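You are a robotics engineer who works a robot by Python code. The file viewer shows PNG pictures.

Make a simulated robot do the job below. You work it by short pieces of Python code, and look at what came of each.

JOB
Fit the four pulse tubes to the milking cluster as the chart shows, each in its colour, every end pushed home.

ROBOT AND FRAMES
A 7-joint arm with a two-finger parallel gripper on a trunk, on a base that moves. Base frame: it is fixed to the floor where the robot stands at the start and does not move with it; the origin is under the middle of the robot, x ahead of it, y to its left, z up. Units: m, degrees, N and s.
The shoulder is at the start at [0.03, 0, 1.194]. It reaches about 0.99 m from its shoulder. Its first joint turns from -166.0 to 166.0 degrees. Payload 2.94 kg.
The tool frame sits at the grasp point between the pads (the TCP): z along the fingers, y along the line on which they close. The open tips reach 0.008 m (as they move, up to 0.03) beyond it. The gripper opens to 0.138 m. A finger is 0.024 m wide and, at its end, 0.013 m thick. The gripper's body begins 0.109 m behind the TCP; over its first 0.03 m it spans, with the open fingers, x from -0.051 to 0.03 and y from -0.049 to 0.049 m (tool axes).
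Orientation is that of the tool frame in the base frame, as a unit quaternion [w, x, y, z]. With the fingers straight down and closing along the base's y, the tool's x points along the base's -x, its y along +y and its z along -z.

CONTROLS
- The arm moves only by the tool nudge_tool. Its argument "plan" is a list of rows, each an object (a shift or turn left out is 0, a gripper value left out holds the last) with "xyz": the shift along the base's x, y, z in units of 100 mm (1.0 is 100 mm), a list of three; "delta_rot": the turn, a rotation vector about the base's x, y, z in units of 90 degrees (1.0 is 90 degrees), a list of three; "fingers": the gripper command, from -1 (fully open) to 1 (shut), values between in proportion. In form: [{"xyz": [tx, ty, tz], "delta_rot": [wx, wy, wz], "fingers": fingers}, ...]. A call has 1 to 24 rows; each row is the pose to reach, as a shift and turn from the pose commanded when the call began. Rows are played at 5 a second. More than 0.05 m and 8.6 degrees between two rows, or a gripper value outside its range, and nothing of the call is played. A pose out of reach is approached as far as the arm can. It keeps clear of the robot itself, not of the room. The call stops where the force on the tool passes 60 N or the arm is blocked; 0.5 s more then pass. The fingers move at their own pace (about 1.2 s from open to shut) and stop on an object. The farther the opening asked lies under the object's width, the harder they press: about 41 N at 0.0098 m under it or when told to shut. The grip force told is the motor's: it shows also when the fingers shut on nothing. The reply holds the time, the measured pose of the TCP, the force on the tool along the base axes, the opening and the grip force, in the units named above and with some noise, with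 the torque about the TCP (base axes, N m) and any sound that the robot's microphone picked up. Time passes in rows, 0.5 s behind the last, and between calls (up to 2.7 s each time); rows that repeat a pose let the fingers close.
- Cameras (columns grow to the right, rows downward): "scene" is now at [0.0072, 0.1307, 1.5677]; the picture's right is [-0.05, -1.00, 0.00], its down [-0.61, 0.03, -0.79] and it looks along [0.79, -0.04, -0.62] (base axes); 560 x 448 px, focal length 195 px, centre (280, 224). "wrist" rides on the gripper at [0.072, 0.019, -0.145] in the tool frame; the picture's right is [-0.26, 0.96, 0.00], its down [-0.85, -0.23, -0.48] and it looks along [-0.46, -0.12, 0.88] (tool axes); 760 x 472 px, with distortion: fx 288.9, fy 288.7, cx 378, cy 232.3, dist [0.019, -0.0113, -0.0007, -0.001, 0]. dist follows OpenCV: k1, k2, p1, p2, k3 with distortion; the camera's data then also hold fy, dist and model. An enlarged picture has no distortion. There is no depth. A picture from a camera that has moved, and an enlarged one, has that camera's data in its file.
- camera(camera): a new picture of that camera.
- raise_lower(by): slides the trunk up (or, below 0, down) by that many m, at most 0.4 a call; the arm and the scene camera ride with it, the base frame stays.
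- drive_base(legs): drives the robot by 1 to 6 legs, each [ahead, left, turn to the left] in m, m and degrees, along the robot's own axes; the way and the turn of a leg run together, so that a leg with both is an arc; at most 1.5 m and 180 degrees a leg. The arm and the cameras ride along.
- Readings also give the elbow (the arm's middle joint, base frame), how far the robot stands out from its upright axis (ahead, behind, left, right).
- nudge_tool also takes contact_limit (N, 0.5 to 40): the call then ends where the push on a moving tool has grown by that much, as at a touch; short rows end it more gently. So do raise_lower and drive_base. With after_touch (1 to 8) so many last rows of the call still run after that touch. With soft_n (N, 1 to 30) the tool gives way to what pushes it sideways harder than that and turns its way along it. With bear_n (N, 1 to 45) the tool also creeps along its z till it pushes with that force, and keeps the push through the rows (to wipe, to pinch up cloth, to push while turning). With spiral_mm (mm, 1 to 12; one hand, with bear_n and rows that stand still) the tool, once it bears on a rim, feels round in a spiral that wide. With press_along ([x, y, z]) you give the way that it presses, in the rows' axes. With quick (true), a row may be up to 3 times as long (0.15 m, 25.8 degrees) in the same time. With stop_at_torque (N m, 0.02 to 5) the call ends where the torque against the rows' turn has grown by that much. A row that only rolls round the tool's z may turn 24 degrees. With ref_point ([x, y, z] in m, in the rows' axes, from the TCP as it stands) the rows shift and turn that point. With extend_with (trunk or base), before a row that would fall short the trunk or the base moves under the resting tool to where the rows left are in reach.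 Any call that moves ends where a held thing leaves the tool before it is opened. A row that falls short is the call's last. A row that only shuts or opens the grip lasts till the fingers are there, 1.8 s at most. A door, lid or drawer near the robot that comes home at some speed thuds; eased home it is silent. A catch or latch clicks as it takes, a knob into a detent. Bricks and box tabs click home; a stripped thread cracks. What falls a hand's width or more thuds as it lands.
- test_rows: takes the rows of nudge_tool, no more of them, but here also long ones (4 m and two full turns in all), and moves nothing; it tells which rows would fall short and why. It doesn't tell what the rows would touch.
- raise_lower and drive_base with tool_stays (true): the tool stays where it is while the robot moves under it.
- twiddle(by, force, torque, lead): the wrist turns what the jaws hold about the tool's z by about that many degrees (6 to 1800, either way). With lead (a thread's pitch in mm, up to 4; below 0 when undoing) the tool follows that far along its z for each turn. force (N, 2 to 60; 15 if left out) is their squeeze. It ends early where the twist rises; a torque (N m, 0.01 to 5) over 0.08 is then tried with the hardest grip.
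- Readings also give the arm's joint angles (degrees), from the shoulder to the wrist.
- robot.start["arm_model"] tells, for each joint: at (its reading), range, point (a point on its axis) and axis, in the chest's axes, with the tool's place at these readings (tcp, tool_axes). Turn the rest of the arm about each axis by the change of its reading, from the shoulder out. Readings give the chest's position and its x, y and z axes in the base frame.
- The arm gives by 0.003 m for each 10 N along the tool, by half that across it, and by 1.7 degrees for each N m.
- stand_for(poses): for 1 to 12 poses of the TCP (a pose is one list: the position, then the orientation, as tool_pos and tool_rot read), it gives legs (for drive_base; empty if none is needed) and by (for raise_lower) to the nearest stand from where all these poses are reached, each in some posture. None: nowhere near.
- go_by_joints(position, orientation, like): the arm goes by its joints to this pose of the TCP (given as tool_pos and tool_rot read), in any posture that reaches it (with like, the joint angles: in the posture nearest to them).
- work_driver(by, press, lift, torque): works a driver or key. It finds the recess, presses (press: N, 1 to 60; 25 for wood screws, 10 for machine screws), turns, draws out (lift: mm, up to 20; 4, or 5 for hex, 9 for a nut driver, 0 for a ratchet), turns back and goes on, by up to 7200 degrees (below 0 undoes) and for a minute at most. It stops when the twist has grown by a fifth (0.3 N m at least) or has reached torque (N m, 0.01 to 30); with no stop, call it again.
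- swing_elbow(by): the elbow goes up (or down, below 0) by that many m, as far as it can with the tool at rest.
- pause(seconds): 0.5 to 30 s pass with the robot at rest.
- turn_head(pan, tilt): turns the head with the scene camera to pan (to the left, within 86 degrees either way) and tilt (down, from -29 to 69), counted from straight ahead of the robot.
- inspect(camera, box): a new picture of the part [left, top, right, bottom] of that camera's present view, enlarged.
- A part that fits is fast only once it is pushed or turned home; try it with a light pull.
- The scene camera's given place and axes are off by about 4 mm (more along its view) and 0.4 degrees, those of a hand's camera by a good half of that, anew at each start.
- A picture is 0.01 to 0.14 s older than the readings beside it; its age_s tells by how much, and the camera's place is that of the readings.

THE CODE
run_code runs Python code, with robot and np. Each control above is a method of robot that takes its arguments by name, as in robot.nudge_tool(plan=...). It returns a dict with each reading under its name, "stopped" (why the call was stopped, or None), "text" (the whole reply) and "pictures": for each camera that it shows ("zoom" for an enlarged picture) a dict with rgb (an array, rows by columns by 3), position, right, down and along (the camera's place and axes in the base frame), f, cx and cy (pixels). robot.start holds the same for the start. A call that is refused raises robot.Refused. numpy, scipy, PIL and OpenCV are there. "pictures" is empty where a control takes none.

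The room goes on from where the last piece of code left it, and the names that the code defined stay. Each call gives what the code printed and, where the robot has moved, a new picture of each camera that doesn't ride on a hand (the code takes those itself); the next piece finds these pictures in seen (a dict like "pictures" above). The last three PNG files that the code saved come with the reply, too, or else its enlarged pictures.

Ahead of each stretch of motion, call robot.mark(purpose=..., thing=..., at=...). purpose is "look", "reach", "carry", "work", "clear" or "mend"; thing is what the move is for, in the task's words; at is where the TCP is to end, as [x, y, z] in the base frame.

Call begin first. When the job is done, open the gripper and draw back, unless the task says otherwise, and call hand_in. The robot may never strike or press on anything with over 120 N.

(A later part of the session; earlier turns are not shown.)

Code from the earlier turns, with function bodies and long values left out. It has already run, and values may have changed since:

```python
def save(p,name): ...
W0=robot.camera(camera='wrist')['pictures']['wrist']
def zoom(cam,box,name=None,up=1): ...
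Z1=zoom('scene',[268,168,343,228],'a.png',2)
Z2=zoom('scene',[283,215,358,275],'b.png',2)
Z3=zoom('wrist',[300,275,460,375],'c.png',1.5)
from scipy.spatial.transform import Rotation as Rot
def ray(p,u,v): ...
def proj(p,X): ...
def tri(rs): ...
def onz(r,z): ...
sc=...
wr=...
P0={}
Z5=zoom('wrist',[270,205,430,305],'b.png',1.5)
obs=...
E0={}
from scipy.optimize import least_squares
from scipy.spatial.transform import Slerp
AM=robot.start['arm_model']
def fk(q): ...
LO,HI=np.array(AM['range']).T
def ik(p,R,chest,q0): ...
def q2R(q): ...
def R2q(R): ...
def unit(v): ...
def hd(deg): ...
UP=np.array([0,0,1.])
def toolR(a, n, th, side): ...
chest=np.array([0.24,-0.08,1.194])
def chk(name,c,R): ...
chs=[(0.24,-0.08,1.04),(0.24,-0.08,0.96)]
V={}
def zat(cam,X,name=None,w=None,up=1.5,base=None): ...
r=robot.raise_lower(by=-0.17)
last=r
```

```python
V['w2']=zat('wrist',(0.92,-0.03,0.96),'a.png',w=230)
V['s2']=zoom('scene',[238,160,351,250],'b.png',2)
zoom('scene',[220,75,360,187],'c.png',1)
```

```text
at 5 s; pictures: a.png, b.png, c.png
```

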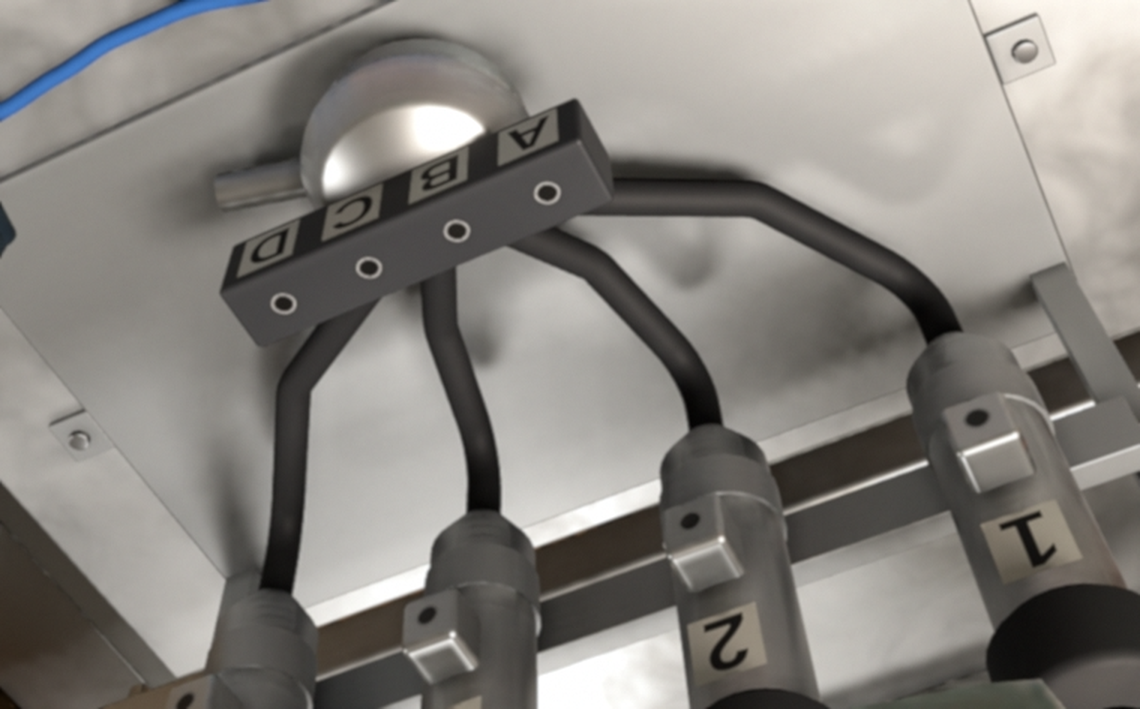

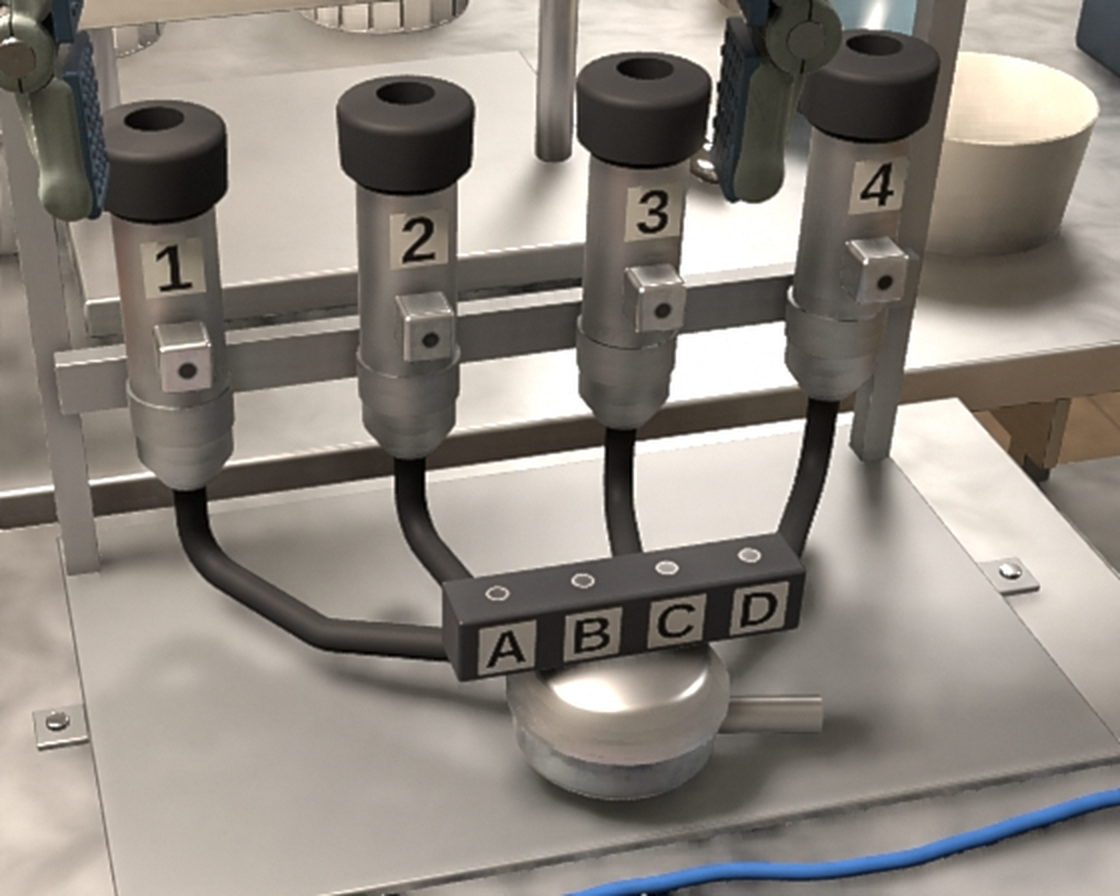

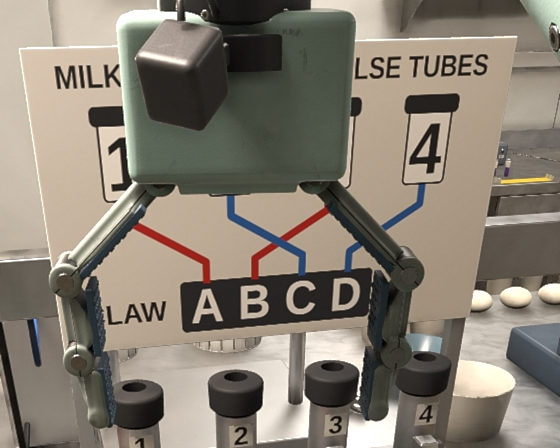

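```python
OB=[]  # (cam, group, pic, {name:(u,v)})
def addob(cam,grp,p,d,up): OB.append((cam,grp,{k:v for k,v in p.items() if k!='rgb'},{k:((u+.5)/up-.5,(v+.5)/up-.5) for k,(u,v) in d.items()}))
addob('s','s0',Z1,sc,2);addob('w','w0',Z3,wr,1.5)
for k,(za,pa,zb,pb) in obs.items():
    addob('s','s0',za,{k+'t':pa[0]},2);addob('w','w0',zb,{k+'t':pb[0]},1.5)
addob('s','s0',Z2,{'nut':(384,437),'pr':(965,204)},2);addob('w','w0',Z5,{'nut':(576,323),'pr':(125,684)},1.5)
addob('w','w1',V['w1'],{'A':(649.5,228),'B':(577.5,260),'C':(507,292),'D':(438,323.5),'1':(988,399),'2':(764,490),'3':(554,575),'4':(357,655),'bl':(1043,135),'br':(255,485),'BfRt':(58,265),'pr':(135,280)},1.5)
addob('w','w2',V['w2'],{'A':(547,192),'B':(456.5,230),'C':(369,267),'D':(284,303),'1':(976,417),'2':(690,520),'3':(427,615),'4':(185,702),'bl':(1023,50),'br':(79,440)},1.5)
addob('s','s2',V['s2'],{'A':(497.5,593),'B':(582.5,580.5),'C':(666.5,568),'D':(749,555),'1':(187.5,370.5),'2':(430.5,340),'3':(662.5,310.5),'4':(884,282),'bl':(57,720),'br':(1010,571)},2)
CAL={'s':np.zeros(6),'w':np.zeros(6)};PT={}
def camM(p):
    M=np.c_[p['right'],p['down'],p['along']];U,_,Vt=np.linalg.svd(M);return U@Vt
def fix(p,c):
    e=CAL[c] if isinstance(c,str) else c
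    M=camM(p);M2=M@Rot.from_rotvec(e[3:]).as_matrix()
    q=dict(p);q['position']=np.array(p['position'])+M@e[:3];q['right'],q['down'],q['along']=M2.T;return q
def bundle(extra=None,verbose=True):
    names=sorted({k for o in OB for k in o[3]});grps=sorted({o[1] for o in OB})
    names=[n for n in names if len({o[1] for o in OB if n in o[3]})>1]
    X0=[PT[n] if n in PT else tri([ray(o[2],*o[3][n]) for o in OB if n in o[3]])[0] for n in names]
    ng=len(grps)
    def un(x): return {'s':x[:6],'w':x[6:12]},dict(zip(grps,x[12:12+6*ng].reshape(-1,6))),dict(zip(names,x[12+6*ng:].reshape(-1,3)))
    def f(x):
        c,g,P=un(x);res=[]
        for cam,grp,p,d in OB:
            q=fix(p,c[cam]+g[grp])
            for n,uv in d.items():
                if n in P: res+=list((proj(q,P[n])-uv)/(0.6 if len(n)==1 else 1.3))
        res+=list(c['s']/[.003,.003,.005,.005,.005,.005])+list(c['w']/[.0017,.0017,.003,.003,.003,.003])
        for k in g: res+=list(g[k]/[.0007,.0007,.0007,.001,.001,.001])
        for grp in ('ABCD','1234'):
            A=np.array([P[k] for k in grp]);res+=list((A[:,2]-A[:,2].mean())/.0002)+list(np.diff(A,2,axis=0).ravel()/.0003)
        res.append((P['bl'][2]-P['br'][2])/.0005)
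        zs=np.array([P[n][2] for n in names if n.endswith('t') and n!='nut']);res+=list((zs-zs.mean())/.001)
        if extra: res+=list(extra(P))
        return np.array(res)
    s=least_squares(f,np.r_[CAL['s'],CAL['w'],np.zeros(6*ng),np.ravel(X0)],x_scale=0.001,loss='soft_l1',f_scale=2)
    c,g,P=un(s.x);CAL.update(c);PT.update(P)
    sd=np.sqrt(np.diag(np.linalg.inv(s.jac.T@s.jac)));cs,_,Ps=un(sd)
    if verbose:
        print('rms',np.sqrt(np.mean(s.fun**2)),'max',np.abs(s.fun).max());print(c);print(cs)
        for n in names:
            if len(n)==1 or verbose==2: print(n,P[n],Ps[n])
    return g
g=bundle(verbose=2);print(g)
for a,b in ('AD','14'):
    d=PT[a]-PT[b];print(np.linalg.norm(d)/3,np.degrees(np.arctan2(d[1],d[0]))-90)
for i in range(3):
    r=robot.camera(camera='wrist');print(r['pictures']['wrist']['position'],r['pictures']['wrist']['along'],r.get('tool_pos'),r.get('time'))
print(last['tool_pos'],last['tool_rot'])
```

```text
rms 0.3157338531779383 max 1.9253633208346796
{'s': array([-0.0004, -0.0022,  0.0008, -0.0005, -0.0096, -0.0002]), 'w': array([-0.0002, -0.0006,  0.0006,  0.0015,  0.0026,  0.0011])}
{'s': array([0.0021, 0.0023, 0.0028, 0.0026, 0.0026, 0.0022]), 'w': array([0.0016, 0.0016, 0.0026, 0.0022, 0.0022, 0.0023])}
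1 [0.9358 0.0985 1.0094] [0.0027 0.0021 0.0031]
2 [0.9555 0.0004 1.0094] [0.0028 0.0021 0.0031]
3 [ 0.9752 -0.0978  1.0094] [0.0029 0.0023 0.0031]
4 [ 0.9949 -0.196   1.0095] [0.003  0.0024 0.0031]
A [ 0.8477 -0.0201  0.9596] [0.0026 0.0021 0.0031]
B [ 0.8543 -0.0534  0.9596] [0.0026 0.0021 0.0031]
BfLt [0.7491 0.0767 0.8669] [0.0029 0.0021 0.0035]
BfRt [ 0.8313 -0.3161  0.8669] [0.003  0.0028 0.0035]
BnLt [0.5461 0.2165 0.8668] [0.0025 0.0021 0.0035]
BnRt [ 0.621  -0.1774  0.8668] [0.0026 0.0024 0.0035]
C [ 0.8609 -0.0868  0.9596] [0.0026 0.0022 0.0031]
D [ 0.8676 -0.1202  0.9596] [0.0027 0.0022 0.0031]
R1Lt [0.6116 0.2437 0.8668] [0.0026 0.0022 0.0035]
R1Rt [ 0.6882 -0.1497  0.8668] [0.0028 0.0024 0.0035]
R2Lt [0.5667 0.321  0.8667] [0.0026 0.0023 0.0035]
R2Rt [ 0.6341 -0.0738  0.867 ] [0.0026 0.0022 0.0035]
bl [0.892  0.1628 0.8656] [0.003  0.0023 0.0036]
br [ 0.9793 -0.2723  0.8656] [0.0034 0.0029 0.0036]
nut [ 0.7209 -0.0407  0.8759] [0.0035 0.0023 0.0046]
pr [ 0.8505 -0.2849  0.8625] [0.0033 0.0028 0.0039]
{'s0': array([-0.    , -0.    ,  0.0002, -0.0002, -0.0003,  0.    ]), 's2': array([ 0.    , -0.0001, -0.0002,  0.0002, -0.    , -0.    ]), 'w0': array([ 0.0004,  0.0001, -0.0002, -0.0004,  0.0004,  0.0001]), 'w1': array([-0.0001, -0.0003, -0.0004,  0.0001, -0.0003, -0.0006]), 'w2': array([-0.0003,  0.0002,  0.0006,  0.0004,  0.0002,  0.0006])}
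0.03402755017808705 11.271374634373544
0.10012567194271887 11.339604017002685
[0.5949 0.0374 1.3654] [ 0.4598 -0.1261 -0.8791] None None
[0.5949 0.0374 1.3654] [ 0.4598 -0.1261 -0.8791] None None
[0.5949 0.0374 1.3654] [ 0.4598 -0.1261 -0.8791] None None
[0.667, 0.0163, 1.2189] [0.001, 0.0, 1.0, 0.0]
at 5 s; pictures: none, as the robot has not moved
```

```python
from scipy.interpolate import CubicSpline, PchipInterpolator
CMD={'p':np.array(last['tool_pos']),'R':q2R([0,0,1,0]),'f':-1.0}
def fo(w): return float(1-w/0.069)
def send(poses,fs=None,show=True,**kw):
    global last
    plan=[]
    for i,(p,R) in enumerate(poses):
        row={'xyz':[float(v) for v in (p-CMD['p'])*10],'delta_rot':[float(v) for v in Rot.from_matrix(R@CMD['R'].T).as_rotvec()/(np.pi/2)]}
        if fs is not None: row['fingers']=float(fs[i] if np.ndim(fs) else fs)
        plan.append(row)
    if kw.pop('test',False):
        print(robot.test_rows(plan=plan)['text']);return
    r=robot.nudge_tool(plan=plan,**kw);last=r
    if fs is not None: CMD['f']=plan[-1]['fingers']
    pm=np.array(r['tool_pos'])
    if r['stopped'] or 'bear_n' in kw or 'soft_n' in kw or np.linalg.norm(pm-poses[-1][0])>0.012:
        CMD['p']=pm
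        Rm=q2R(r['tool_rot'])
        CMD['R']=poses[-1][1] if Rot.from_matrix(Rm@poses[-1][1].T).magnitude()<0.03 else Rm
    else: CMD['p'],CMD['R']=np.array(poses[-1][0]),poses[-1][1]
    if show==2: print(r['text'])
    elif show: print('t',r['time'],'stop',r['stopped'],'pos',r['tool_pos'],'err mm',np.round((pm-poses[-1][0])*1000,1),'F',r['wrist_force'],'T',r['ft_torque'],'open',r['opening'],r['gripper_force'],'q',r['joint angles'],[l for l in r['text'].split('\n') if 'sound' in l or 'mean' in l or 'click' in l])
    return r
def path(wps,v=0.04,w=7.5,nmin=3):
    P=np.array([CMD['p']]+[np.array(a[0],float) for a in wps]);Rs=Rot.from_matrix([CMD['R']]+[a[1] for a in wps])
    seg=[max(np.linalg.norm(P[i+1]-P[i])/v,np.degrees((Rs[i+1]*Rs[i].inv()).magnitude())/w,1e-3) for i in range(len(wps))]
    s=np.r_[0,np.cumsum(seg)];cp=PchipInterpolator(s,P);sl=Slerp(s,Rs)
    u=np.linspace(0,s[-1],600);pp=cp(u);rr=sl(u)
    c=np.r_[0,np.cumsum(np.maximum(np.linalg.norm(np.diff(pp,axis=0),axis=1)/v,np.degrees((rr[1:]*rr[:-1].inv()).magnitude())/w)+1e-9)]
    n=max(nmin,int(np.ceil(c[-1]+1.8)))
    st=np.ones(n);st[0]=st[-1]=0.35
    if n>3: st[1]=st[-2]=0.75
    t=np.cumsum(st)/st.sum()*c[-1];uu=np.clip(np.interp(t,c,u),0,s[-1])
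    return [(cp(x),sl(x).as_matrix()) for x in uu]
def go(wps,f=None,v=0.04,w=7.5,**kw):
    ps=path(wps,v,w)
    if len(ps)>24: ps=path(wps,max(v,0.047),8.4)
    k=int(np.ceil(len(ps)/24));m=int(np.ceil(len(ps)/k))
    if kw.get('test'):
        print(len(ps),'rows');return send(ps[::-1][::k][::-1],f,**kw)
    for i in range(k):
        r=send(ps[i*m:(i+1)*m],f,**kw)
        if r['stopped']: break
    return r
XC=hd(11.3);YC=hd(101.3)
a=hd(-77.5);sh=PT['BfRt']-0.0115*a
Rg=toolR(a,UP,15,-1)
T=sh-0.015*a-0.003*UP
pg=T-0.03*Rg[:,2]
pre=pg+0.06*UP
go([(pre+0.08*UP-0.02*XC,Rg),(pre,Rg)],fo(0.028),test=True)
robot.mark(purpose='reach',thing='blue pulse tube end',at=list(map(float,pg)))
r=go([(pre,Rg)],fo(0.028))
print(r['pictures'].keys())
w=robot.camera(camera='wrist')['pictures']['wrist'];save(w,'a.png')
V['w3p']=zat('wrist',sh+0.02*UP,'b.png',w=200)
V['s3p']=zat('scene',sh+0.04*UP,'c.png',up=2)
```

```text
16 rows
every row is in reach
t 8.0 stop None pos [0.8248, -0.2803, 0.9532] err mm [0.9 2.4 0.3] F [-0.3, -0.1, -0.3] T [-0.02, 0.01, 0.04] open 0.0282 0.1 q [-2.1, 30.6, -20.7, 83.7, -3.2, 60.3, 63.4] []
dict_keys([])
at 8 s; pictures: scene, a.png, b.png, c.png
```

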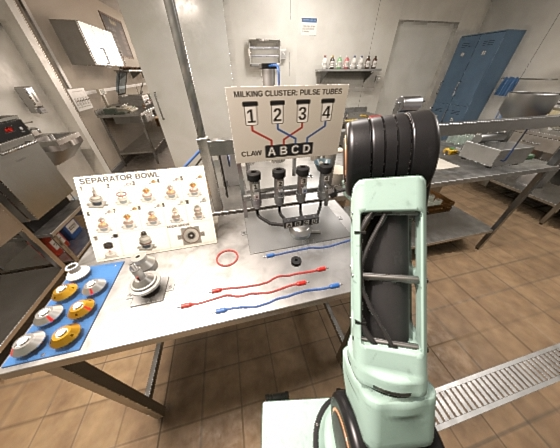

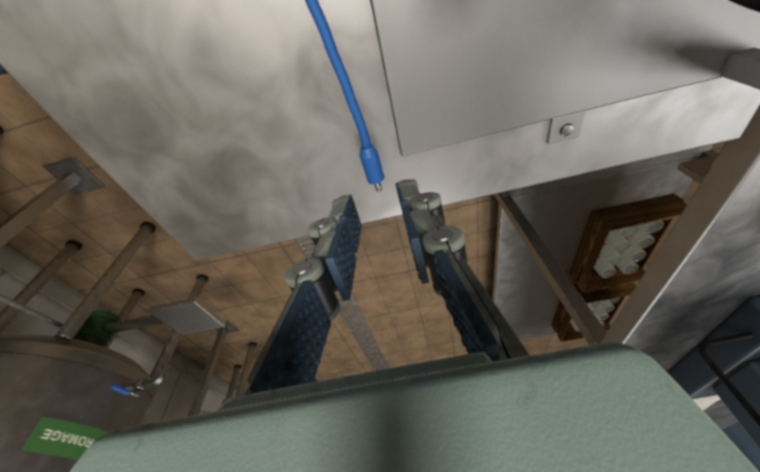

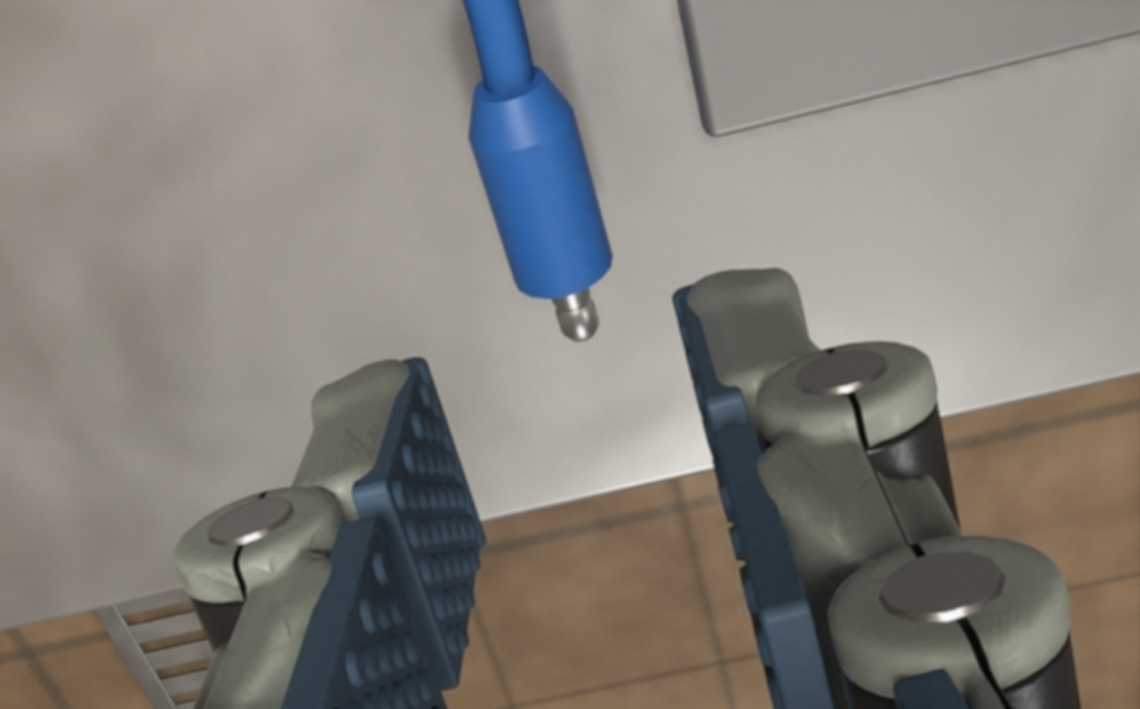

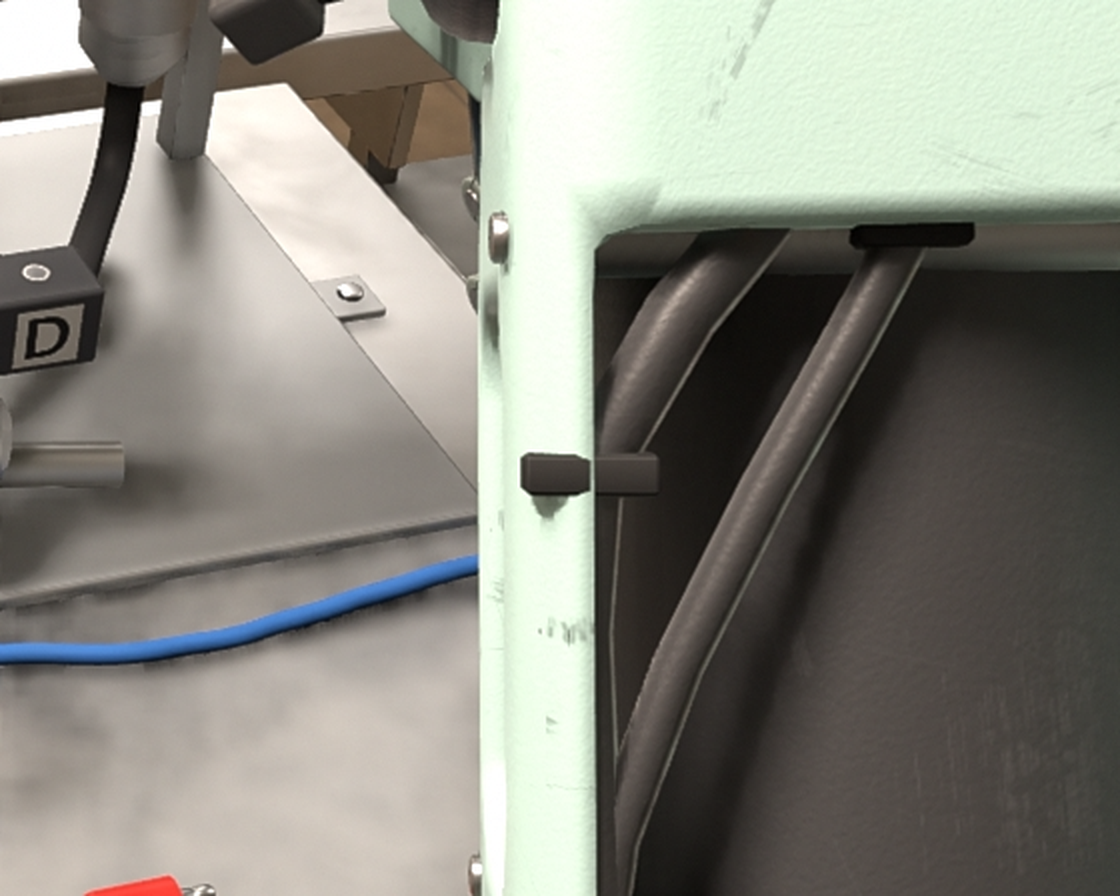

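```python
CT=np.array([0.072,0.019,-0.145])
for p,rr in ((W0,robot.start),(V['w1'],{'tool_pos':[0.6671,0.0163,1.3877],'tool_rot':[0.001,0,1,0]}),(V['w2'],{'tool_pos':[0.667,0.0163,1.2189],'tool_rot':[0.001,0,1,0]}),(w,last)):
    R=q2R(rr['tool_rot']);print(R.T@(p['position']-rr['tool_pos']),(R.T@camM(p)).T.ravel(),p['position'])
print(last['text']);print(CMD,R2q(CMD['R']))
print(fk(last['joint angles'])[0]+last['chest position'])
V['w3b']=zat('wrist',PT['br'],'a.png')
```

```text
[ 0.0706  0.0183 -0.1433] [-0.2618  0.9651  0.0012 -0.8503 -0.2301 -0.4734 -0.4566 -0.1249  0.8809] [0.3449 0.134  1.5333]
[ 0.0707  0.0208 -0.146 ] [-0.2634  0.9647  0.0003 -0.8495 -0.2318 -0.4739 -0.4571 -0.1251  0.8806] [0.5961 0.0371 1.5336]
[ 0.0718  0.0211 -0.1466] [-0.2621  0.9651  0.0019 -0.8495 -0.2297 -0.475  -0.458  -0.1261  0.88  ] [0.5949 0.0374 1.3654]
[ 0.0722  0.0208 -0.1438] [-0.2638  0.9646 -0.0007 -0.8477 -0.2322 -0.477  -0.4602 -0.1252  0.8789] [ 0.8216 -0.172   1.074 ]
time: 8.0
tool_pos: [0.8248, -0.2803, 0.9532]
tool_rot: [0.1, 0.619, 0.775, -0.08]
wrist_force: [-0.3, -0.1, -0.3]
ft_torque: [-0.02, 0.01, 0.04]
opening: 0.0282
gripper_force: 0.1
joint angles: [-2.1, 30.6, -20.7, 83.7, -3.2, 60.3, 63.4]
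elbow: [0.4913, -0.1024, 1.3176]
joints allow a turn about the tool's z of: [150.0, -260.0]
trunk travel left (down, up): [-0.244, 0.209]
robot x, y, heading: [0.2514, -0.0996, 0.1]
stands out: [0.621, 0.283, 0.283, 0.283]
chest position: [0.2492, -0.0986, 1.0248]
chest axes: [[1.0, 0.0, 0.0], [0.0, 1.0, 0.0], [0.0, 0.0, 1.0]]
head pan, tilt: [-2.8, 38.0]
{'p': array([ 0.8239, -0.2827,  0.9529]), 'R': array([[-0.2091,  0.9763,  0.056 ],
       [ 0.943 ,  0.2164, -0.2527],
       [-0.2588,  0.    , -0.9659]]), 'f': 0.5942028985507246} [np.float64(0.10179535194961707), np.float64(0.6205686101101385), np.float64(0.773212463227608), np.float64(-0.08169940744533863)]
[ 0.824  -0.2812  0.954 ]
at 8 s; pictures: a.png
```

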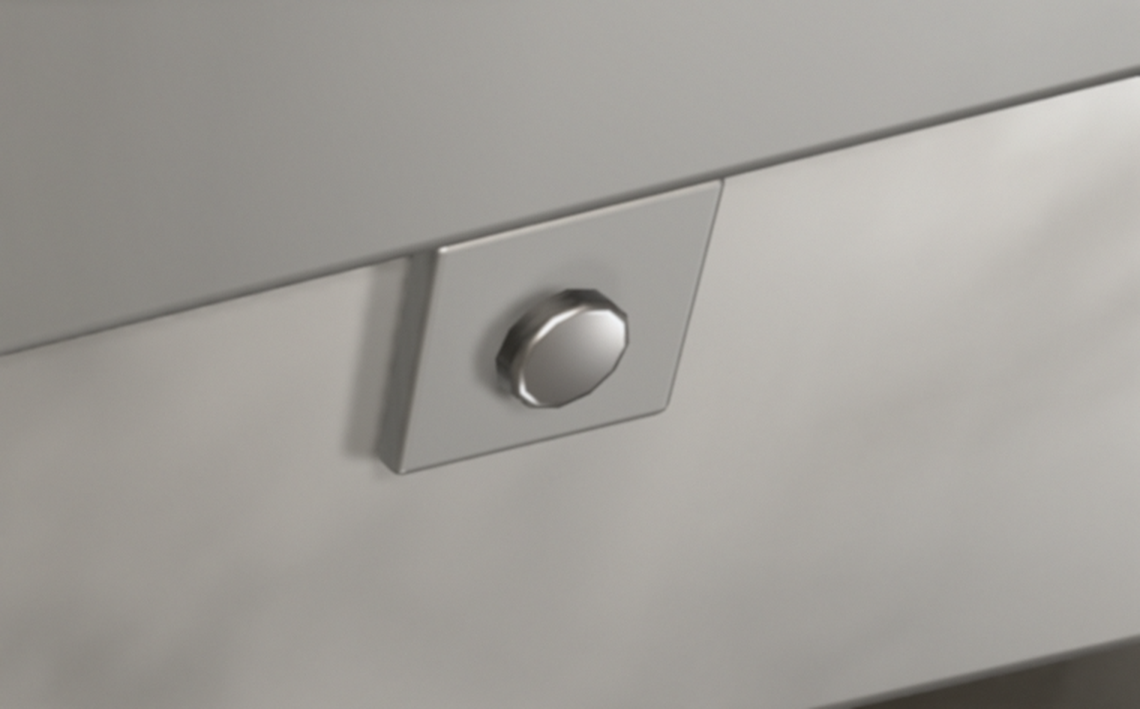

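```python
Mt=np.array([[-0.2628,0.9649,0.0007],[-0.8492,-0.231,-0.4748],[-0.458,-0.1253,0.8801]]).T
U_,_,V_=np.linalg.svd(Mt);Mt=U_@V_
def intool(p):
    q=dict(p);q['position']=CT.copy();q['right'],q['down'],q['along']=Mt.T;return fix(q,'w')
def px(u,v,up=1.5): return ((u+.5)/up-.5,(v+.5)/up-.5)
def onpl(r,p0,n):
    o,d=r;return o+d*((np.array(p0)-o)@n)/(d@n)
addob('w','w3',V['w3p'],{'BfRt':(581,334),'pr':(716,135)},1.5);addob('w','w3',V['w3b'],{'br':(570,355)},1.5)
g=bundle(verbose=2);print(g['w3'])
t=intool(V['w3p']);Y=np.array([0,1.,0])
print(onpl(ray(t,*px(425,357)),-0.0141*Y,Y),onpl(ray(t,*px(486,543)),-0.0141*Y,Y))
o1,d1=ray(t,*px(425,357));o2,d2=ray(t,*px(672,291));print(tri([(o1+0.0141*Y,d1),(o2-0.0141*Y,d2)]))
X=np.array([1.,0,0])
print(onpl((o1,d1),0.012*X,X),onpl((o2,d2),0.012*X,X),onpl(ray(t,*px(486,543)),-0.012*X,X))
print('pad rear',onpl(ray(t,*px(386,490)),-0.0141*Y,Y),onpl(ray(t,*px(457,688)),-0.0141*Y,Y))
q=fix(V['w3p'],'w');z=PT['BfRt'][2]
for n,uv in dict(tip=(581,334),shL=(517,283),shR=(611,258),tapL=(470,135),tapR=(573,110),rear=(512,83),tubeL=(466,0),tubeR=(518,0)).items(): print(n,onz(ray(q,*px(*uv)),z))
```

```text
rms 0.34437255486464796 max 1.94836654296811
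{'s': array([-0.0005, -0.0019,  0.0008, -0.0006, -0.0097, -0.0001]), 'w': array([-0.0002, -0.0003,  0.001 ,  0.0014,  0.003 ,  0.0011])}
{'s': array([0.0019, 0.0022, 0.0021, 0.0025, 0.0024, 0.0021]), 'w': array([0.0012, 0.0013, 0.0021, 0.0018, 0.0019, 0.0023])}
1 [0.9371 0.0986 1.0084] [0.0015 0.0015 0.0027]
2 [0.9568 0.0004 1.0084] [0.0015 0.0015 0.0027]
3 [ 0.9765 -0.098   1.0084] [0.0016 0.0015 0.0027]
4 [ 0.9962 -0.1964  1.0084] [0.0017 0.0016 0.0027]
A [ 0.8488 -0.0201  0.9585] [0.0013 0.0014 0.0026]
B [ 0.8554 -0.0535  0.9585] [0.0012 0.0014 0.0026]
BfLt [0.7502 0.0768 0.8656] [0.0017 0.0014 0.0028]
BfRt [ 0.8321 -0.3158  0.8655] [0.0012 0.0015 0.0026]
BnLt [0.5468 0.2168 0.8654] [0.0015 0.0014 0.0028]
BnRt [ 0.6218 -0.1778  0.8654] [0.0013 0.0015 0.0028]
C [ 0.862  -0.0869  0.9585] [0.0013 0.0014 0.0026]
D [ 0.8687 -0.1204  0.9585] [0.0013 0.0014 0.0026]
R1Lt [0.6124 0.2441 0.8654] [0.0016 0.0015 0.0028]
R1Rt [ 0.6891 -0.15    0.8655] [0.0015 0.0015 0.0028]
R2Lt [0.5674 0.3215 0.8654] [0.0017 0.0016 0.0028]
R2Rt [ 0.635  -0.074   0.8656] [0.0014 0.0014 0.0028]
bl [0.8932 0.1631 0.8643] [0.0019 0.0016 0.0032]
br [ 0.9807 -0.2729  0.8642] [0.002  0.0018 0.0032]
nut [ 0.7219 -0.0408  0.8746] [0.0027 0.0016 0.0042]
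pr [ 0.8526 -0.2865  0.8603] [0.0013 0.0015 0.0027]
[ 0.      0.0001 -0.0001 -0.0001  0.     -0.0001]
[ 0.0129 -0.0141  0.0285] [-0.0108 -0.0141  0.0278]
(array([0.013 , 0.    , 0.0285]), [np.float64(8.954255497739645e-05), np.float64(8.95425549774001e-05)])
[ 0.012  -0.0146  0.031 ] [0.012  0.014  0.0316] [-0.012  -0.0146  0.0303]
pad rear [ 0.0147 -0.0141 -0.0095] [-0.007  -0.0141 -0.0097]
tip [ 0.8321 -0.3154  0.8655]
shL [ 0.8229 -0.3056  0.8655]
shR [ 0.8369 -0.3024  0.8655]
tapL [ 0.8179 -0.2814  0.8655]
tapR [ 0.8322 -0.2787  0.8655]
rear [ 0.8241 -0.2742  0.8655]
tubeL [ 0.8189 -0.2624  0.8655]
tubeR [ 0.8256 -0.2628  0.8655]
at 8 s; pictures: none, as the robot has not moved
```

```python
def here():
    # best guess of the TCP pose from the wrist camera's data and the last reading
    w=robot.camera(camera='wrist')['pictures']['wrist']
    R=camM(w)@Mt.T;p=w['position']-R@CT
    return p,R,w
CMD['p']=np.array([0.8252,-0.281,0.9531])
a=hd(-79);sh=np.array([0.8299,-0.304,0.8655]);Rg=toolR(a,UP,15,-1)
T=sh-0.0146*a;pg=T-0.03*Rg[:,2];pg[2]=0.890
ps=path([(pg+0.007*UP,Rg)],v=0.012)+[(pg+h*0.001*UP,Rg) for h in np.arange(6,-5,-1.0)]
r=send(ps,fo(0.023),contact_limit=2.5,show=2)
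p,R,w=here();print(p,pg)
zat('wrist',sh,'a.png',w=200)
```

```text
time: 12.0
tool_pos: [0.8248, -0.2829, 0.8934]
tool_rot: [0.099, 0.629, 0.767, -0.082]
wrist_force: [0.3, 0.3, -0.1]
ft_torque: [-0.03, 0.0, 0.0]
opening: 0.023
gripper_force: 0.0
joint angles: [-2.0, 34.6, -20.6, 87.8, -2.3, 53.0, 65.5]
elbow: [0.5104, -0.0994, 1.3014]
joints allow a turn about the tool's z of: [150.0, -270.0]
trunk travel left (down, up): [-0.244, 0.209]
robot x, y, heading: [0.2514, -0.0996, 0.1]
stands out: [0.62, 0.283, 0.283, 0.283]
chest position: [0.2491, -0.0987, 1.0248]
chest axes: [[1.0, 0.0, 0.0001], [0.0, 1.0, 0.0], [-0.0001, 0.0, 1.0]]
head pan, tilt: [-2.8, 38.0]
stopped in row 13: the force on the tool changed by as much as was asked; the commanded pose now lies on the row's line, as far along as the tool got
[ 0.8249 -0.2837  0.894 ] [ 0.8256 -0.282   0.89  ]
at 12 s; pictures: scene, a.png
```

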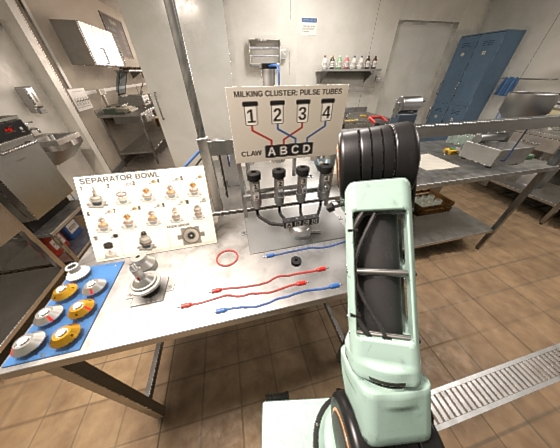

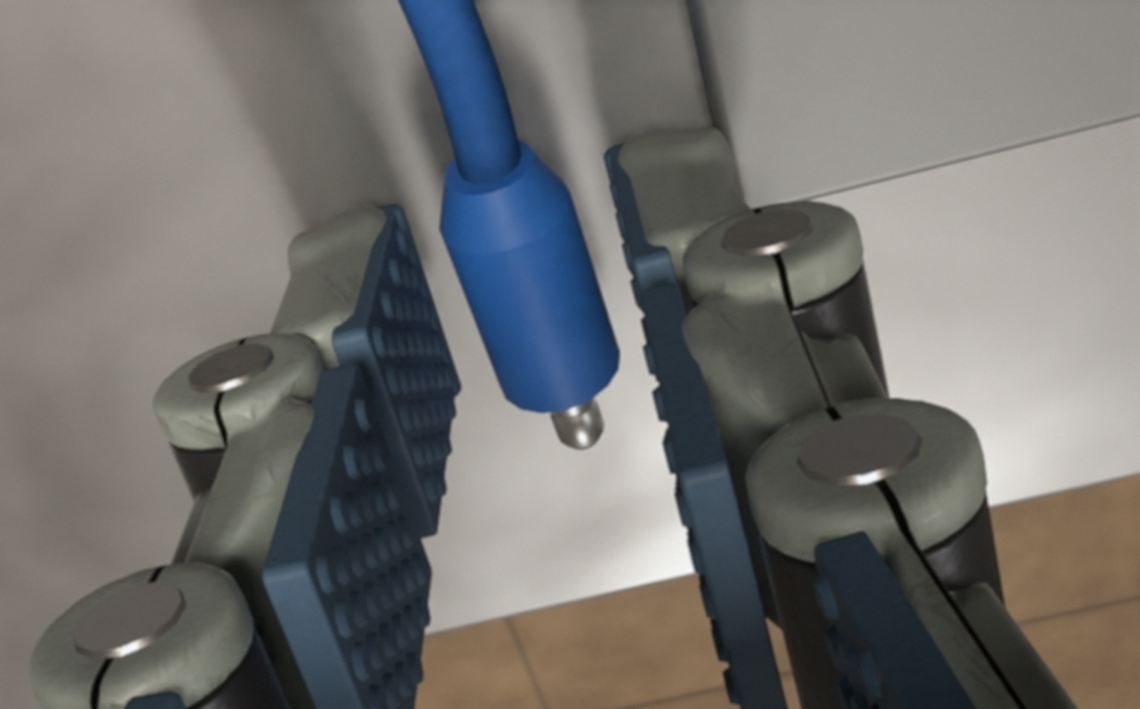

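```python
CMD['p']=np.array([0.8252,-0.2827,0.8937])
r=send([(CMD['p'],CMD['R'])],1.0)
BOX=[305,160,465,259]
def inhand(name='a.png',box=BOX): return zoom('wrist',box,name,1.5)
H1=inhand()
p,R,w=here();print(p)
```

```text
t 12.7 stop None pos [0.8248, -0.2829, 0.8933] err mm [-0.4 -0.2 -0.4] F [0.1, 0.0, 0.7] T [0.0, 0.01, 0.0] open 0.0148 40.8 q [-2.0, 34.6, -20.6, 87.8, -2.3, 52.9, 65.5] ['mean force: [-0.09, -0.03, 0.2]']
[ 0.8249 -0.2836  0.894 ]
at 13 s; pictures: scene, a.png
```

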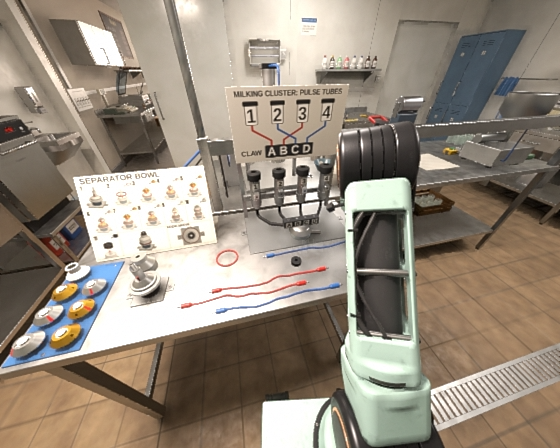

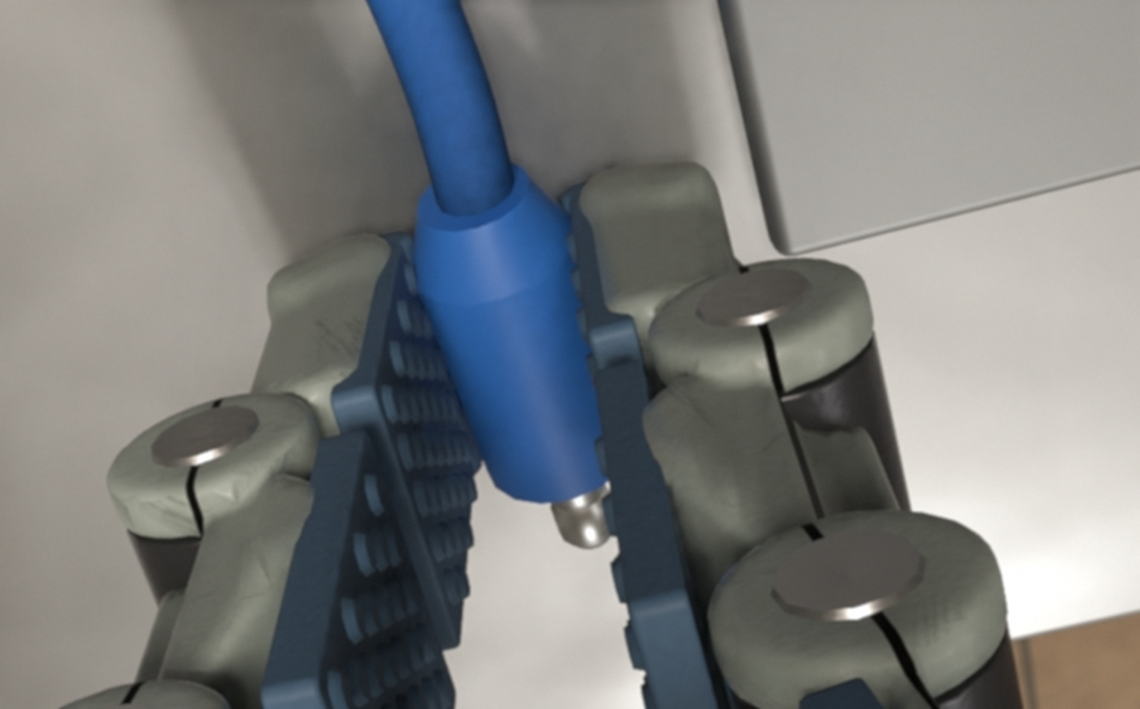

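```python
O=(PT['B']+PT['C'])/2;O[2]=0.860
def cl(x,y,h): return O+x*XC+y*YC+h*UP
def toc(p): d=np.array(p)-O;return np.array([d@XC,d@YC,d[2]])
Rc=toolR(XC,UP,15,-1)
robot.mark(purpose='carry',thing='blue pulse tube end to cup 4',at=list(map(float,PT['4']-0.0146*XC-0.03*Rc[:,2])))
wps=[(cl(-0.08,-0.215,0.19),toolR(hd(-68),UP,15,-1)),(cl(-0.12,-0.21,0.27),toolR(hd(-40),UP,15,-1))]
r=go(wps,v=0.03)
p,R,w=here();save(w,'b.png');H2=inhand()
zoom('scene',[240,180,380,292],'c.png',1.5)
```

```text
t 15.3 stop None pos [0.7804, -0.3004, 1.13] err mm [-1.8 -0.7  0. ] F [0.3, -0.2, 0.4] T [-0.01, -0.03, -0.01] open 0.0148 40.7 q [7.8, 14.6, -14.8, 76.9, -1.3, 74.7, 18.8] []
at 15 s; pictures: scene, b.png, a.png, c.png
```

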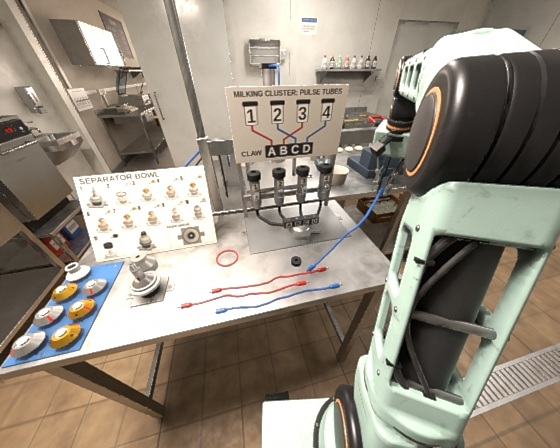

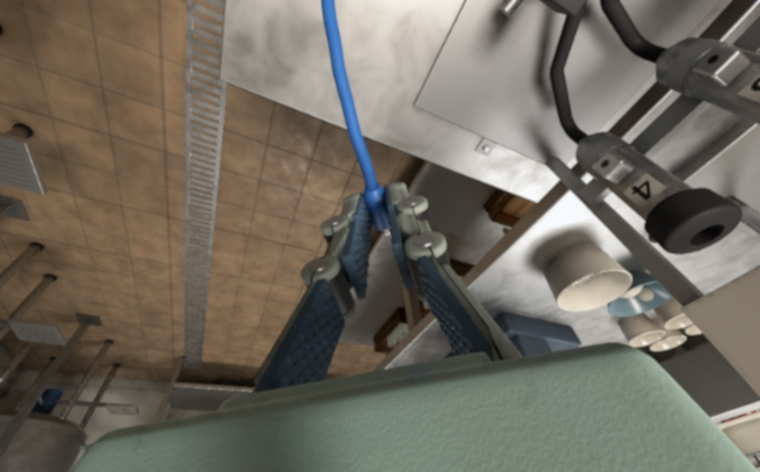

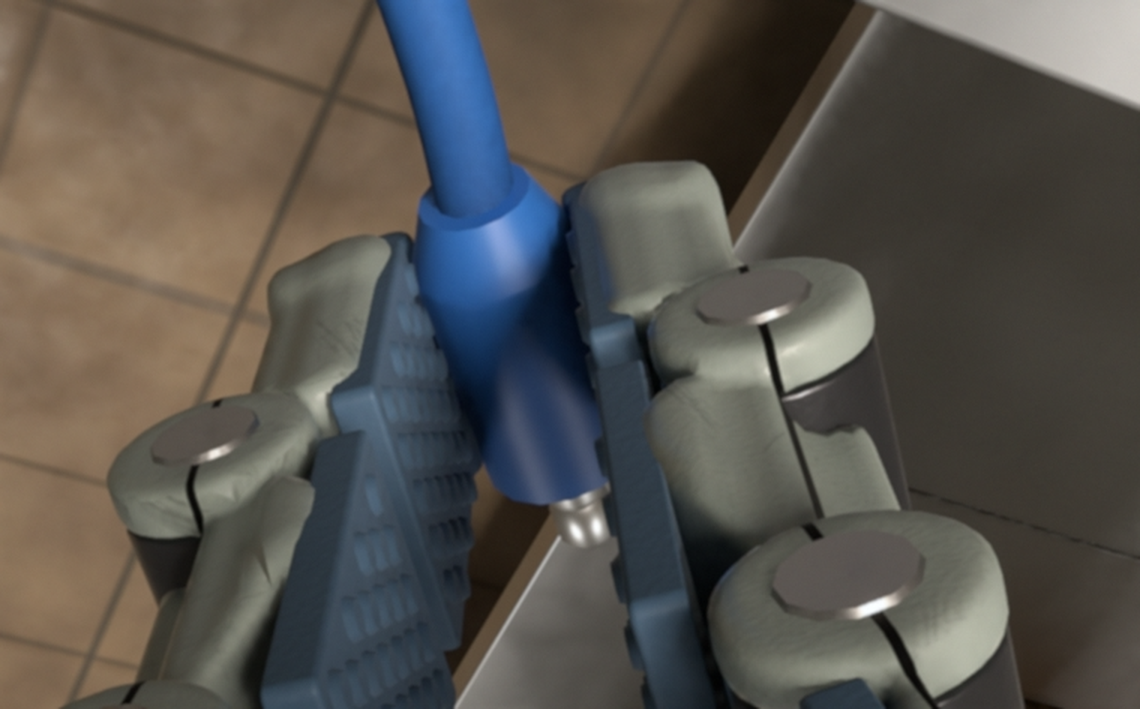

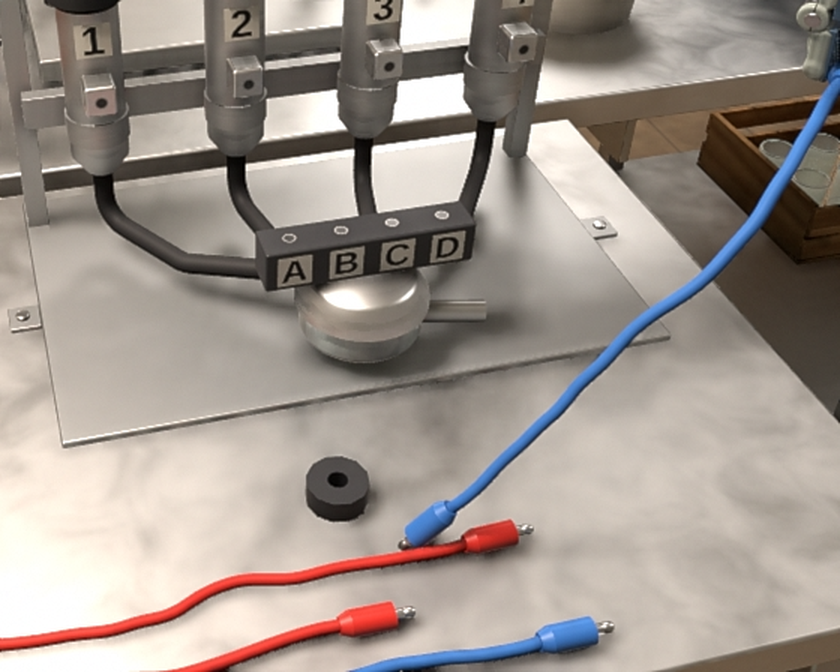

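```python
t=intool(H2);nT=Rc.T@UP
for n,uv in dict(ball=(586,522),rear=(473,195),padL=(413,234),padR=(563,195)).items():
    rr=ray(t,*px(*uv));print(n,onpl(rr,-0.0257*nT,nT),onpl(rr,0*Y,Y))
V['w4']=zat('wrist',(PT['4']+PT['3'])/2,'a.png',w=220)
V['w4b']=zat('wrist',(PT['br']+PT['pr'])/2,'b.png')
V['s4h']=zat('scene',p,'c.png',up=2)
p4,R4=p,R
```

```text
ball [-0.022   0.0003  0.0325] [-0.0238  0.      0.0358]
rear [ 0.0164 -0.      0.0222] [0.0164 0.     0.0221]
padL [ 0.0142 -0.006   0.0228] [ 0.0281  0.     -0.0175]
padR [0.0142 0.0073 0.0228] [-0.0225  0.      0.1287]
at 15 s; pictures: a.png, b.png, c.png
```

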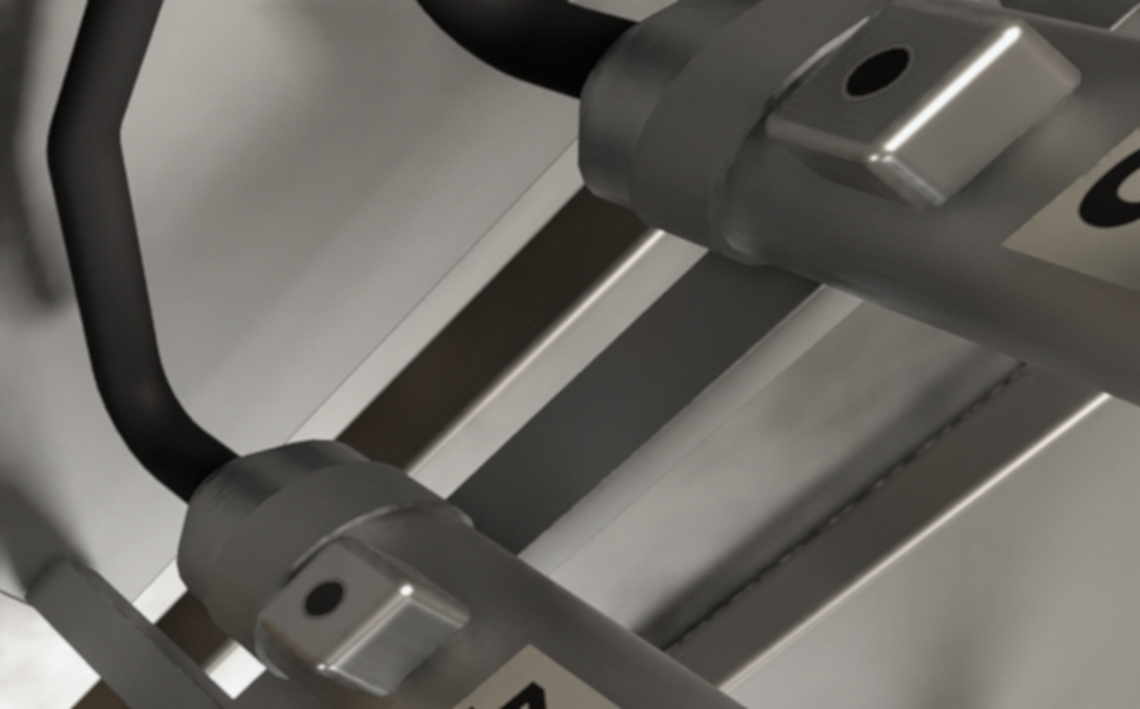

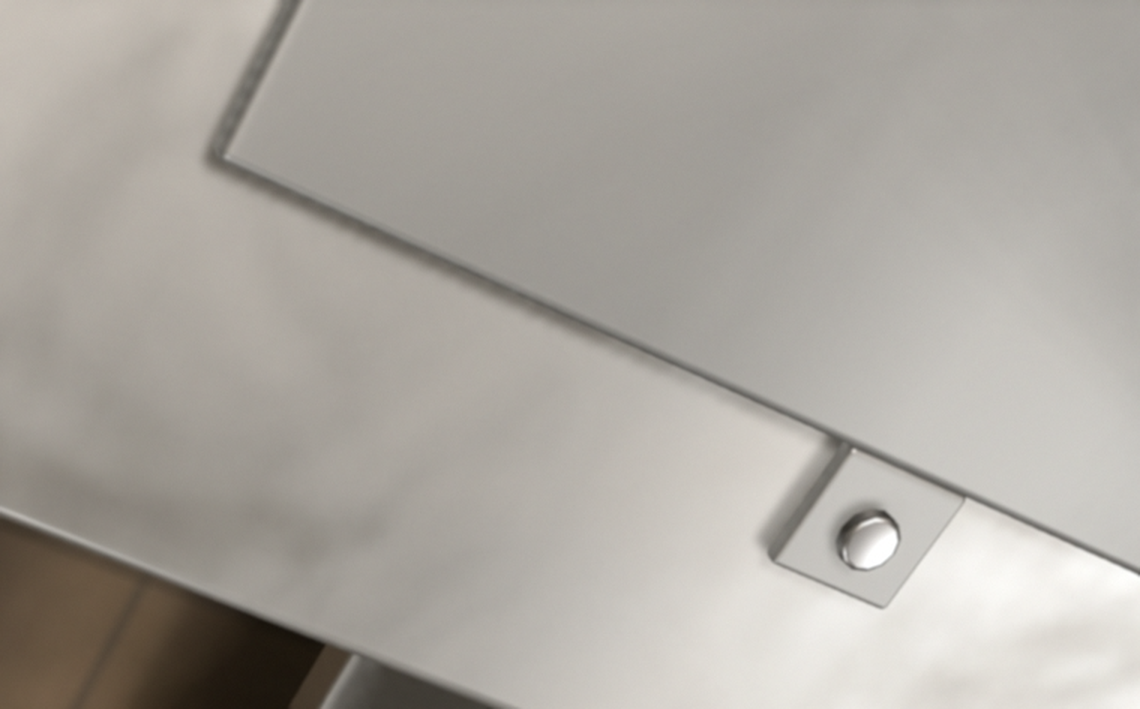

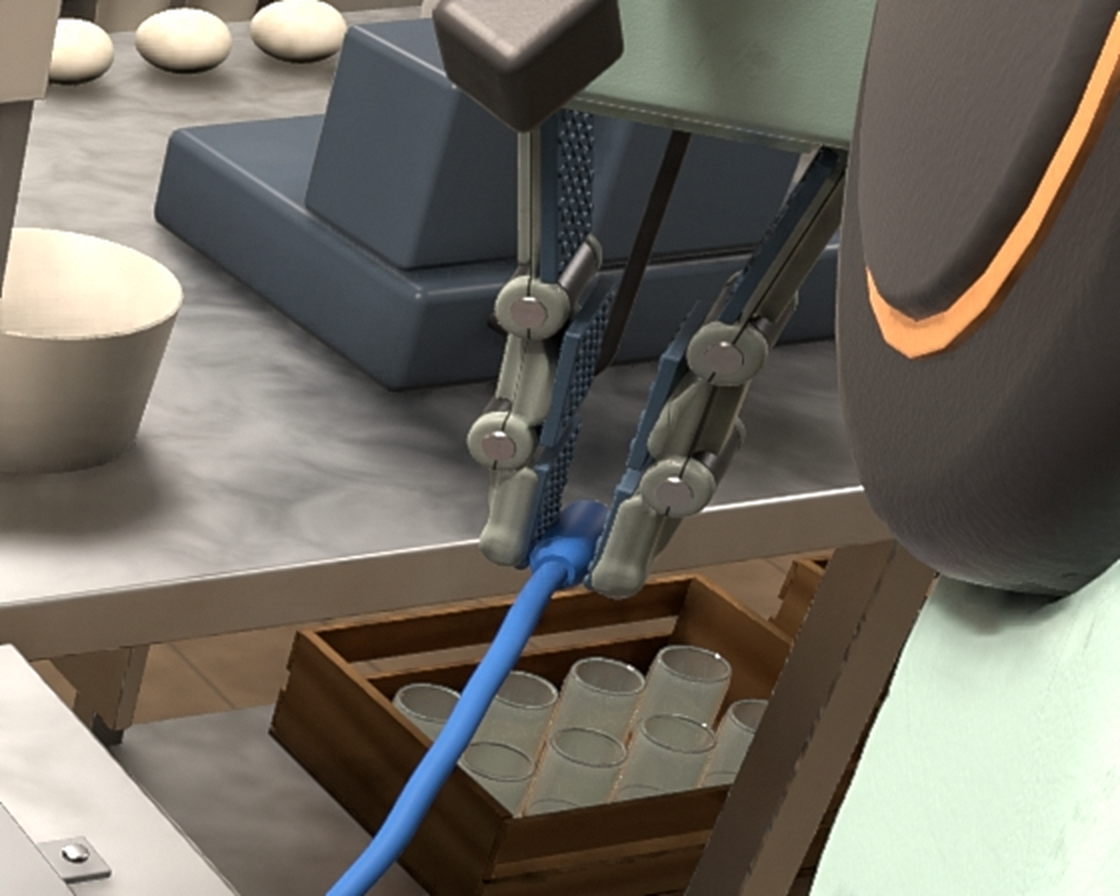

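```python
addob('w','w4',V['w4'],{'4':(324,598),'3':(878,72)},1.5);addob('w','w4',V['w4b'],{'br':(873,544),'pr':(222,159)},1.5)
ex=lambda P:[(P['BfRt'][2]-0.868)/0.001]
g=bundle(ex);print(g['w4'])
ball=np.array([-0.022,0.0003,0.0325])
pre=PT['4']-0.015*XC-Rc@ball
r=go([(pre-0.05*XC+0.02*UP,toolR(hd(5),UP,15,-1)),(pre,Rc)],v=0.03)
p,R,w=here();print(p-pre,np.degrees(Rot.from_matrix(R@Rc.T).as_rotvec()));H3=inhand()
V['s5']=zat('scene',PT['4'],'b.png',up=2)
save(w,'c.png')
```

```text
rms 0.35676021714033296 max 1.9561799942919653
{'s': array([-0.0006, -0.0032,  0.0002, -0.0005, -0.0098, -0.0004]), 'w': array([ 0.0001,  0.0007, -0.0003,  0.002 ,  0.0026,  0.0009])}
{'s': array([0.0019, 0.002 , 0.0018, 0.0024, 0.0023, 0.0019]), 'w': array([0.0011, 0.001 , 0.0013, 0.0015, 0.0017, 0.002 ])}
1 [0.9366 0.0988 1.0102] [0.0013 0.0014 0.0015]
2 [0.9563 0.0006 1.0102] [0.0013 0.0013 0.0015]
3 [ 0.976  -0.0976  1.0103] [0.0013 0.0013 0.0014]
4 [ 0.9957 -0.1959  1.0103] [0.0014 0.0013 0.0015]
A [ 0.8485 -0.0199  0.9603] [0.0012 0.0012 0.0014]
B [ 0.8551 -0.0533  0.9603] [0.0012 0.0012 0.0014]
C [ 0.8618 -0.0867  0.9603] [0.0012 0.0012 0.0014]
D [ 0.8685 -0.1201  0.9603] [0.0012 0.0012 0.0014]
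[-0.0001  0.0001  0.0001  0.0002 -0.0002  0.0001]
t 17.8 stop None pos [0.9506, -0.2053, 1.0355] err mm [-1.4 -0.4 -0.5] F [1.5, -0.3, -0.6] T [0.01, -0.04, 0.02] open 0.0148 41.1 q [11.0, 40.8, -0.9, 50.8, 6.6, 74.4, -23.9] []
[-0.0007  0.0011  0.0003] [-0.0695 -0.2988  0.0355]
at 18 s; pictures: scene, a.png, b.png, c.png
```

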